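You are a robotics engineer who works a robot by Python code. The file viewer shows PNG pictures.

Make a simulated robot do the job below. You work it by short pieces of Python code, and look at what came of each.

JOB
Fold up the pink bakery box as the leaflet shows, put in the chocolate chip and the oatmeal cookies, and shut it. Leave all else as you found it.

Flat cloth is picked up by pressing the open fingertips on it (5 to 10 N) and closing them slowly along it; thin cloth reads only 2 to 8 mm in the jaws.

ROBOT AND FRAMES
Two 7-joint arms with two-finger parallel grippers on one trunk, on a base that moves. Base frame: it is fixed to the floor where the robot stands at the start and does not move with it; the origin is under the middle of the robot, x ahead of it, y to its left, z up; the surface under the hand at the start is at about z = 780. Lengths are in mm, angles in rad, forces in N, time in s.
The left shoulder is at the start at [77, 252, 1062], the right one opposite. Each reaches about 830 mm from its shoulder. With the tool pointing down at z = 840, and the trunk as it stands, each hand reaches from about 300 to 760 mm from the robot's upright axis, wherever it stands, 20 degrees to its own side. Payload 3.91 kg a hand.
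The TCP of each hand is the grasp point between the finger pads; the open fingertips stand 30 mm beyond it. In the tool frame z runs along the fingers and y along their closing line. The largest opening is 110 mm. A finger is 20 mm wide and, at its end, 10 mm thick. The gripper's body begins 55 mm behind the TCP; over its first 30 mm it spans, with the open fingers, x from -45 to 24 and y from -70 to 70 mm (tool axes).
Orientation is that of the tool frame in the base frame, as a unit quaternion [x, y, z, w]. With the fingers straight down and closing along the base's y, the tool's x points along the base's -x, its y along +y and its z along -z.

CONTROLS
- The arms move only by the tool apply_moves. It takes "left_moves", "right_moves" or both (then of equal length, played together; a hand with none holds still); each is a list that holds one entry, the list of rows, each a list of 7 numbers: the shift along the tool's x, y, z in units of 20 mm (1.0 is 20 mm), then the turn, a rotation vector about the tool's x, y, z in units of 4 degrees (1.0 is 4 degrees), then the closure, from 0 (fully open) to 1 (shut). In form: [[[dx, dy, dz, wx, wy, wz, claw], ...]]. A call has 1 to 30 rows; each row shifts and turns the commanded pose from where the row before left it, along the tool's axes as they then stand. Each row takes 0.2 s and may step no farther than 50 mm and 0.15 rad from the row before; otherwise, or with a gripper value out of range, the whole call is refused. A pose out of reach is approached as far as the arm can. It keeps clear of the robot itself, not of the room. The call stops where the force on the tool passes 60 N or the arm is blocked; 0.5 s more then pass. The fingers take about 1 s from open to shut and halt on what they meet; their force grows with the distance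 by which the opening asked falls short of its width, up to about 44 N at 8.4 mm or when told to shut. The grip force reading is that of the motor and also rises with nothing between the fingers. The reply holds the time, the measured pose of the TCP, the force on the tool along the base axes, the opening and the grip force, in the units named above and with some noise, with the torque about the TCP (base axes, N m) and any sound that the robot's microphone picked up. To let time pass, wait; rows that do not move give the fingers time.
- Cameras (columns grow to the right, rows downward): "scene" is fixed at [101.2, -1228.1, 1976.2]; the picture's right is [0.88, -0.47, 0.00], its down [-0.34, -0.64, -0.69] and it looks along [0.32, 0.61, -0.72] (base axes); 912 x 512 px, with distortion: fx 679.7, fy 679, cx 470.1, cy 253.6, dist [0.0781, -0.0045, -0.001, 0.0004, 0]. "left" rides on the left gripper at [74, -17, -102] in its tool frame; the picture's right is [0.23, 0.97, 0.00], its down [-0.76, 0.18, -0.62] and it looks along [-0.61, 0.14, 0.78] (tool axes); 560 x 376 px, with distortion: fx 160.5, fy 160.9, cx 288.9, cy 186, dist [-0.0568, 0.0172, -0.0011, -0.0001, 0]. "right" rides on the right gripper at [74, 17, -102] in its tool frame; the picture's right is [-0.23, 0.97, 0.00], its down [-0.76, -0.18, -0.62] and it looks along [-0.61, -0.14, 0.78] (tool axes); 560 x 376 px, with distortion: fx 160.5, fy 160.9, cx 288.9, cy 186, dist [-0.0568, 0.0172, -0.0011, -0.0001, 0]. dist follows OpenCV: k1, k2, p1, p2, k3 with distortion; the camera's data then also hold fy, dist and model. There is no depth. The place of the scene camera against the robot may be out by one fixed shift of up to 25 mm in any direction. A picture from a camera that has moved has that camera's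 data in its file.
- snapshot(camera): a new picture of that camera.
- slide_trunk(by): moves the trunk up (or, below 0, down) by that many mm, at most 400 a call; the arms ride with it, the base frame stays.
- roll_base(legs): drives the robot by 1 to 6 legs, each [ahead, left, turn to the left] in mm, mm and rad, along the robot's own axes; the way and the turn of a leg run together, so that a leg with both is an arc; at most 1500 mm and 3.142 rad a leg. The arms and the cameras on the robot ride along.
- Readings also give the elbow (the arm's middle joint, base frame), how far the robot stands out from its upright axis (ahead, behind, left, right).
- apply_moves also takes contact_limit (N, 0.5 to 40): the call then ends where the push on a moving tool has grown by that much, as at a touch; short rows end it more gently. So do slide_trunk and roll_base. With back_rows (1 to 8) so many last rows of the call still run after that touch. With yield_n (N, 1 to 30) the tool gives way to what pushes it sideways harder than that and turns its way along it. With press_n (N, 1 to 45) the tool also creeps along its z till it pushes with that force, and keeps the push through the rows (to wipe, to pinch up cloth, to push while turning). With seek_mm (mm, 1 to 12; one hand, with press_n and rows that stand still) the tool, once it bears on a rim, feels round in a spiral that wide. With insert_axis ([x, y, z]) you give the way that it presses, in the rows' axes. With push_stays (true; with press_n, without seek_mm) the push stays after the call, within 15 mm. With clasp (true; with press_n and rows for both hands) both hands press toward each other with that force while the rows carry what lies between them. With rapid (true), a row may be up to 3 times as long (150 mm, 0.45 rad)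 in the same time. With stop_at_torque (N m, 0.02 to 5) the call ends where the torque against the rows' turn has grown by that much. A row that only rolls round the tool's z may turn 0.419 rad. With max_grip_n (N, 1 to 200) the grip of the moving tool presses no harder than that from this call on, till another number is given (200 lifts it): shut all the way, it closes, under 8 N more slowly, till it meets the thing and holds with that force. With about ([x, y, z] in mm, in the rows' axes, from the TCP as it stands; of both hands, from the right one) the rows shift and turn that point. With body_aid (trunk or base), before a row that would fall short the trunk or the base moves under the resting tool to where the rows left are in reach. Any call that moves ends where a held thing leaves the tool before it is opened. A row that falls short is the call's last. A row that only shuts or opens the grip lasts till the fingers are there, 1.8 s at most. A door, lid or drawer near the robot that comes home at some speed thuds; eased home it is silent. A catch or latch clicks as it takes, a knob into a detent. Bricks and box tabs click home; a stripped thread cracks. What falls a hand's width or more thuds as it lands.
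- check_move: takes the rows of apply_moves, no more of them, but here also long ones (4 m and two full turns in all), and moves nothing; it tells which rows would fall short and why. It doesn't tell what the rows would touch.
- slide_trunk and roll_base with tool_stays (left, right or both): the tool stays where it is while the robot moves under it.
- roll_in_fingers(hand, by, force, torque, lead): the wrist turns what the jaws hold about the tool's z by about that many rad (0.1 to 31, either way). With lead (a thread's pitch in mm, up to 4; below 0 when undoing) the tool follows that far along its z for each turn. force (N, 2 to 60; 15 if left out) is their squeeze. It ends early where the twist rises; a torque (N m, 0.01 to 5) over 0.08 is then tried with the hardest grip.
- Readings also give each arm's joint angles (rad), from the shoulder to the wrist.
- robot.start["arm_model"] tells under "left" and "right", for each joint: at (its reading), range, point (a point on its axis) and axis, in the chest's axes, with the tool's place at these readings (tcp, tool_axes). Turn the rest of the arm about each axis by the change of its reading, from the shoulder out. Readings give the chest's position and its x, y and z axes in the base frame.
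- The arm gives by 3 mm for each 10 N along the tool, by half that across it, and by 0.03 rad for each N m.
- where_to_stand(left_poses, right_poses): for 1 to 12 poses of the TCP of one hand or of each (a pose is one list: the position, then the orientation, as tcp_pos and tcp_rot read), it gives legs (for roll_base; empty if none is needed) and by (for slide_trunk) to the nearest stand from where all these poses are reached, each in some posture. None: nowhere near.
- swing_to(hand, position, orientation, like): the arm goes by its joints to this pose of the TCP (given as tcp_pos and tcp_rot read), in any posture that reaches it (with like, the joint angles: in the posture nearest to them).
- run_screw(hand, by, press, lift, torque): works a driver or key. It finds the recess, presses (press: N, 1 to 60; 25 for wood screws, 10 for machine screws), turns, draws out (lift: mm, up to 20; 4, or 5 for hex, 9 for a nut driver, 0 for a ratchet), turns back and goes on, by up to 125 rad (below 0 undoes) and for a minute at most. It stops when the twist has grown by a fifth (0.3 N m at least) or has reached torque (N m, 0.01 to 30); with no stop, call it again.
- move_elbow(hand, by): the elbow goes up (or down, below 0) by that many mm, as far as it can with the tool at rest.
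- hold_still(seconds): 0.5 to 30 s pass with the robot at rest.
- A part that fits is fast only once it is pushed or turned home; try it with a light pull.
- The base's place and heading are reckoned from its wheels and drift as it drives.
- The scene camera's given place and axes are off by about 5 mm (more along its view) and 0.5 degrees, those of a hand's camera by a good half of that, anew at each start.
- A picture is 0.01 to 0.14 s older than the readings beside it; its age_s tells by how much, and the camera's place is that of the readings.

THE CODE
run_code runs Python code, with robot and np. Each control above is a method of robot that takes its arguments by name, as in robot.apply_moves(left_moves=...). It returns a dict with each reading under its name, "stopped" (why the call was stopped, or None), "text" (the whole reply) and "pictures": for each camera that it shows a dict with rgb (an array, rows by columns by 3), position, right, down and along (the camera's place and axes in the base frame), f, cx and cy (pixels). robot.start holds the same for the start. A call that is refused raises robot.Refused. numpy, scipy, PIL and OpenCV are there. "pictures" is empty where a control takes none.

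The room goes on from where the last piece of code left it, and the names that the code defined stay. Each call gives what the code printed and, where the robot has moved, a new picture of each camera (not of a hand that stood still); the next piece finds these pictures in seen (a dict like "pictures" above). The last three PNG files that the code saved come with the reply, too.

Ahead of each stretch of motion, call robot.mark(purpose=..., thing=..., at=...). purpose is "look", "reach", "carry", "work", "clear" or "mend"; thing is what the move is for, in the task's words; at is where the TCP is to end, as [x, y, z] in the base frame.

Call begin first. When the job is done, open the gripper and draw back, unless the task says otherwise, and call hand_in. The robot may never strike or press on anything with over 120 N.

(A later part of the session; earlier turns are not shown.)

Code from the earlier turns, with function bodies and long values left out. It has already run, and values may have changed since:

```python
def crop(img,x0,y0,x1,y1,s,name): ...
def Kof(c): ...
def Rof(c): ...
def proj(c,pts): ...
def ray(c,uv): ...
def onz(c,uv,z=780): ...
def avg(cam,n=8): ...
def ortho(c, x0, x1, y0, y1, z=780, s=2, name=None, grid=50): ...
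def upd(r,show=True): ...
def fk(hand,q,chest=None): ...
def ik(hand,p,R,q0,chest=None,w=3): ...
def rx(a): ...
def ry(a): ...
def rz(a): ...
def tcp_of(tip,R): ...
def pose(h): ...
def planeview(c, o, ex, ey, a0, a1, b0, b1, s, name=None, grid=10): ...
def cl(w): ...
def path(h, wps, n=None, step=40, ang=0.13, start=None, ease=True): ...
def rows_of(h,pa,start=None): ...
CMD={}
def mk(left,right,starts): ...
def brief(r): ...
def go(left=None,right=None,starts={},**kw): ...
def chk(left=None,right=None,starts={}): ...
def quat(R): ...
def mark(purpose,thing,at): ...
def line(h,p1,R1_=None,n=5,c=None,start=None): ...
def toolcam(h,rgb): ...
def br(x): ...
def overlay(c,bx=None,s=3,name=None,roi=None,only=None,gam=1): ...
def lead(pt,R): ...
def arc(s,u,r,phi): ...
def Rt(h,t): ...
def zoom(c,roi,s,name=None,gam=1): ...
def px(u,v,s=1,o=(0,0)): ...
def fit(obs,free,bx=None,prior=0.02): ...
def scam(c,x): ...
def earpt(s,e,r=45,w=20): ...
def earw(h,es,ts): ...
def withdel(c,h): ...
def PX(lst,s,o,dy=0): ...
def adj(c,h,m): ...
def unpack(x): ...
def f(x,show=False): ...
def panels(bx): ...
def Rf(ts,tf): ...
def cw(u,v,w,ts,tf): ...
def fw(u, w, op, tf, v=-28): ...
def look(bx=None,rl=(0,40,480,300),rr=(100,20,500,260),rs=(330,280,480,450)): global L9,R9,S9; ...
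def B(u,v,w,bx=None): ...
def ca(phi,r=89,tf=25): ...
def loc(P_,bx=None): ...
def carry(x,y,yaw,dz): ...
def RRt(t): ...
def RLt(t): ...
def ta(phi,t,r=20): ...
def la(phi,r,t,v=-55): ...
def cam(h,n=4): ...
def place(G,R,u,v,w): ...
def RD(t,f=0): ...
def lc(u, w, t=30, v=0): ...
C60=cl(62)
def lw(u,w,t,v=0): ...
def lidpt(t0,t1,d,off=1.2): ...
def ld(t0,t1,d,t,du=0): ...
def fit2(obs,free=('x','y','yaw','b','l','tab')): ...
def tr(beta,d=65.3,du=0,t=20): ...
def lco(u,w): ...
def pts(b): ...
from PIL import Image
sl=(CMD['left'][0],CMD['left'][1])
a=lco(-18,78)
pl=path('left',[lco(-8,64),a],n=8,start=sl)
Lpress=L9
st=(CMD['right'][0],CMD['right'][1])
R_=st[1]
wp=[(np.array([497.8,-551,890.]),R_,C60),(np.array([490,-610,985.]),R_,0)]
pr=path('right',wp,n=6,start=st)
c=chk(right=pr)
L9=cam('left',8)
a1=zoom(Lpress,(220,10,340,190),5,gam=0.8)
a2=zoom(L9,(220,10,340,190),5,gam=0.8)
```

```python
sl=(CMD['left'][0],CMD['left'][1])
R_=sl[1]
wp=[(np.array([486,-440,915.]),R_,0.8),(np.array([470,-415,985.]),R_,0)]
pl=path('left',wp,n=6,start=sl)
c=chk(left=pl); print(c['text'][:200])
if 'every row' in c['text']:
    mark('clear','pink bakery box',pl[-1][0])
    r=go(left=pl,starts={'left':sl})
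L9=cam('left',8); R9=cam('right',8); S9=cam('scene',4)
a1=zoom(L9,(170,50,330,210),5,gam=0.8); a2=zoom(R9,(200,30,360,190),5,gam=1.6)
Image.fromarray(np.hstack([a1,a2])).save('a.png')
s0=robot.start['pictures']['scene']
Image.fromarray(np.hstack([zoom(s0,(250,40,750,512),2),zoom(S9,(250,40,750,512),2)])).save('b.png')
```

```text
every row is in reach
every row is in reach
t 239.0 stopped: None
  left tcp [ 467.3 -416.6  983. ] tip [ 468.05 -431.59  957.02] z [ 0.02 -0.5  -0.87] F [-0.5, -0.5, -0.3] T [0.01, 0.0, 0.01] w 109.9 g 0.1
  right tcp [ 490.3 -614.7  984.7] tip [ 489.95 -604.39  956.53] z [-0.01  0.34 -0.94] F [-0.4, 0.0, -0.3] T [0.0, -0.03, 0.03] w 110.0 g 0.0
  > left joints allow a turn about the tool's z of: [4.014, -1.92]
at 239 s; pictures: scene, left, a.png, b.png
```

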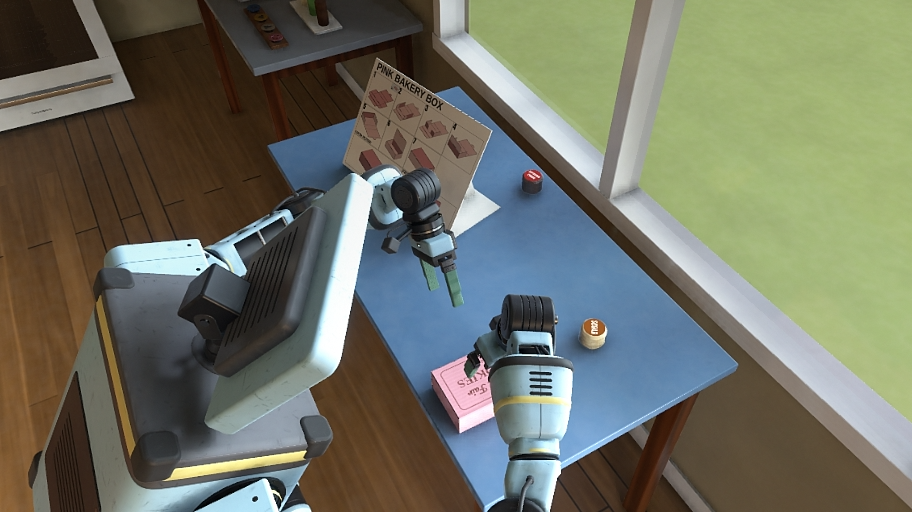

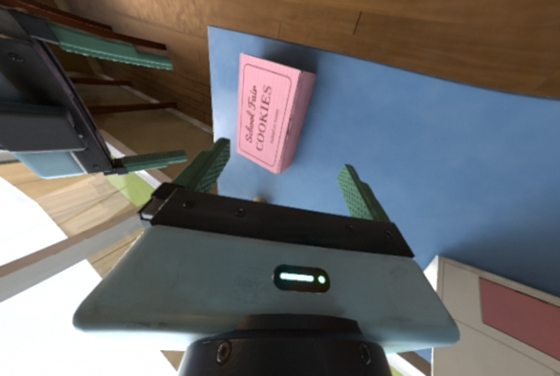

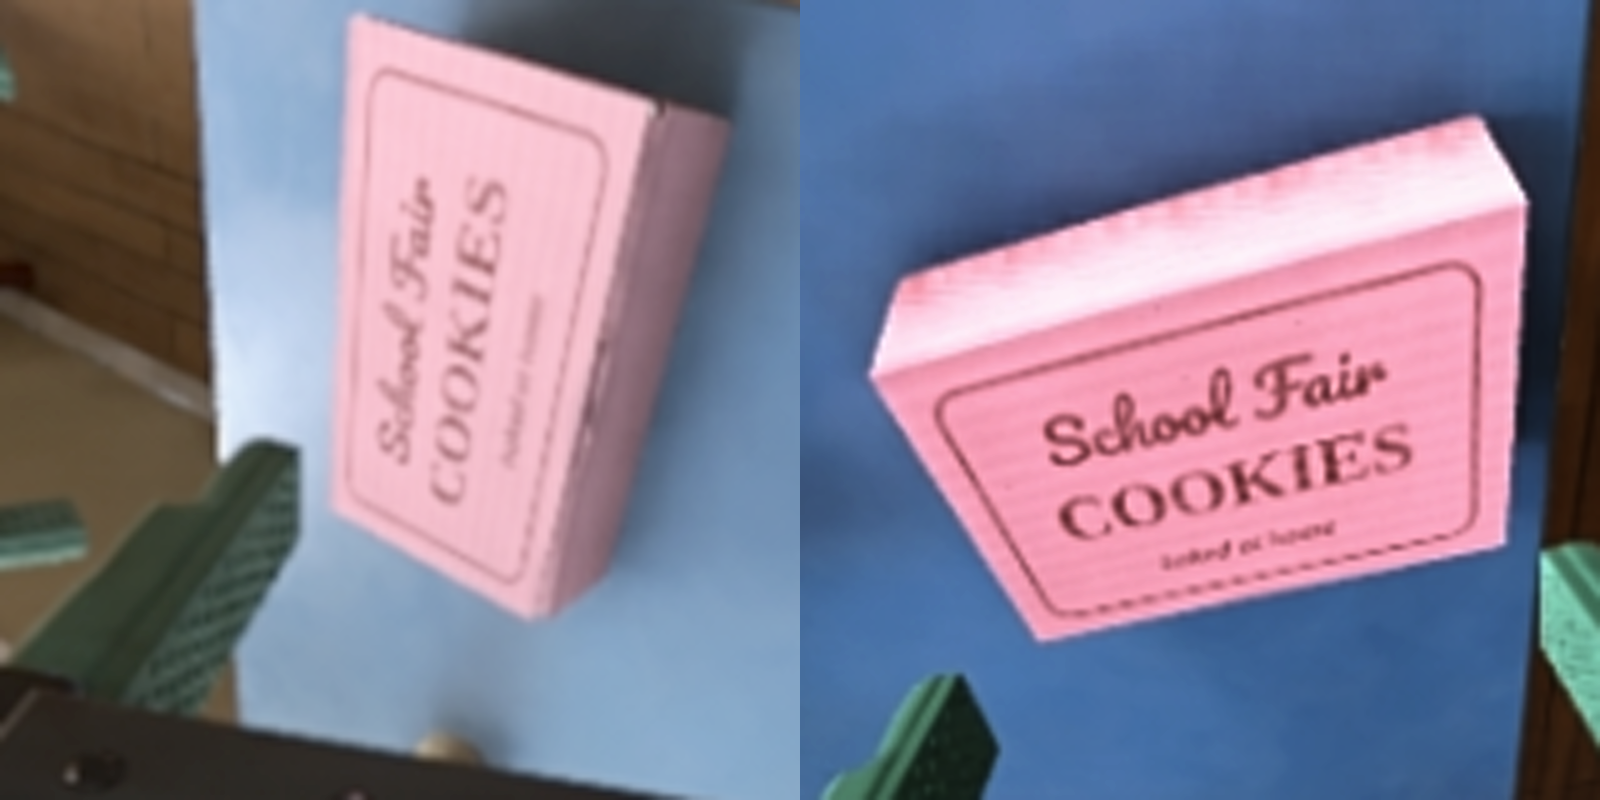

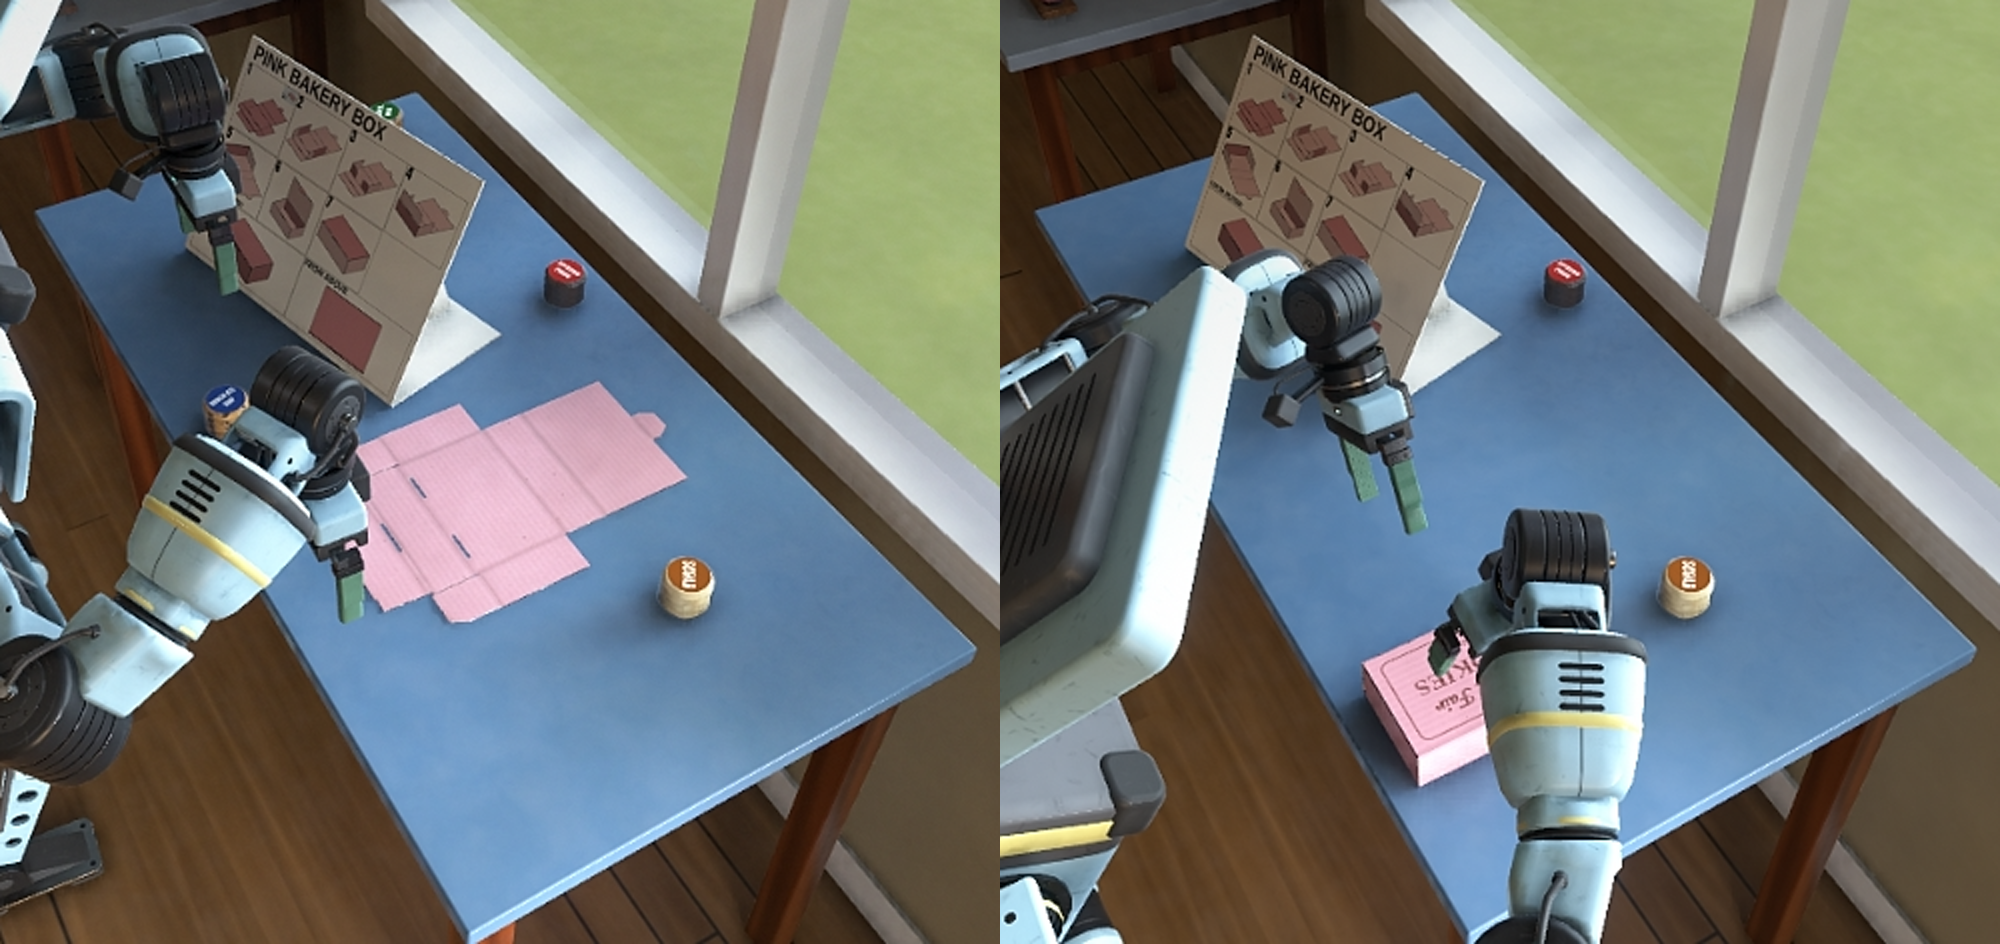

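Request:
hand_in()

```text
Handed in.
```

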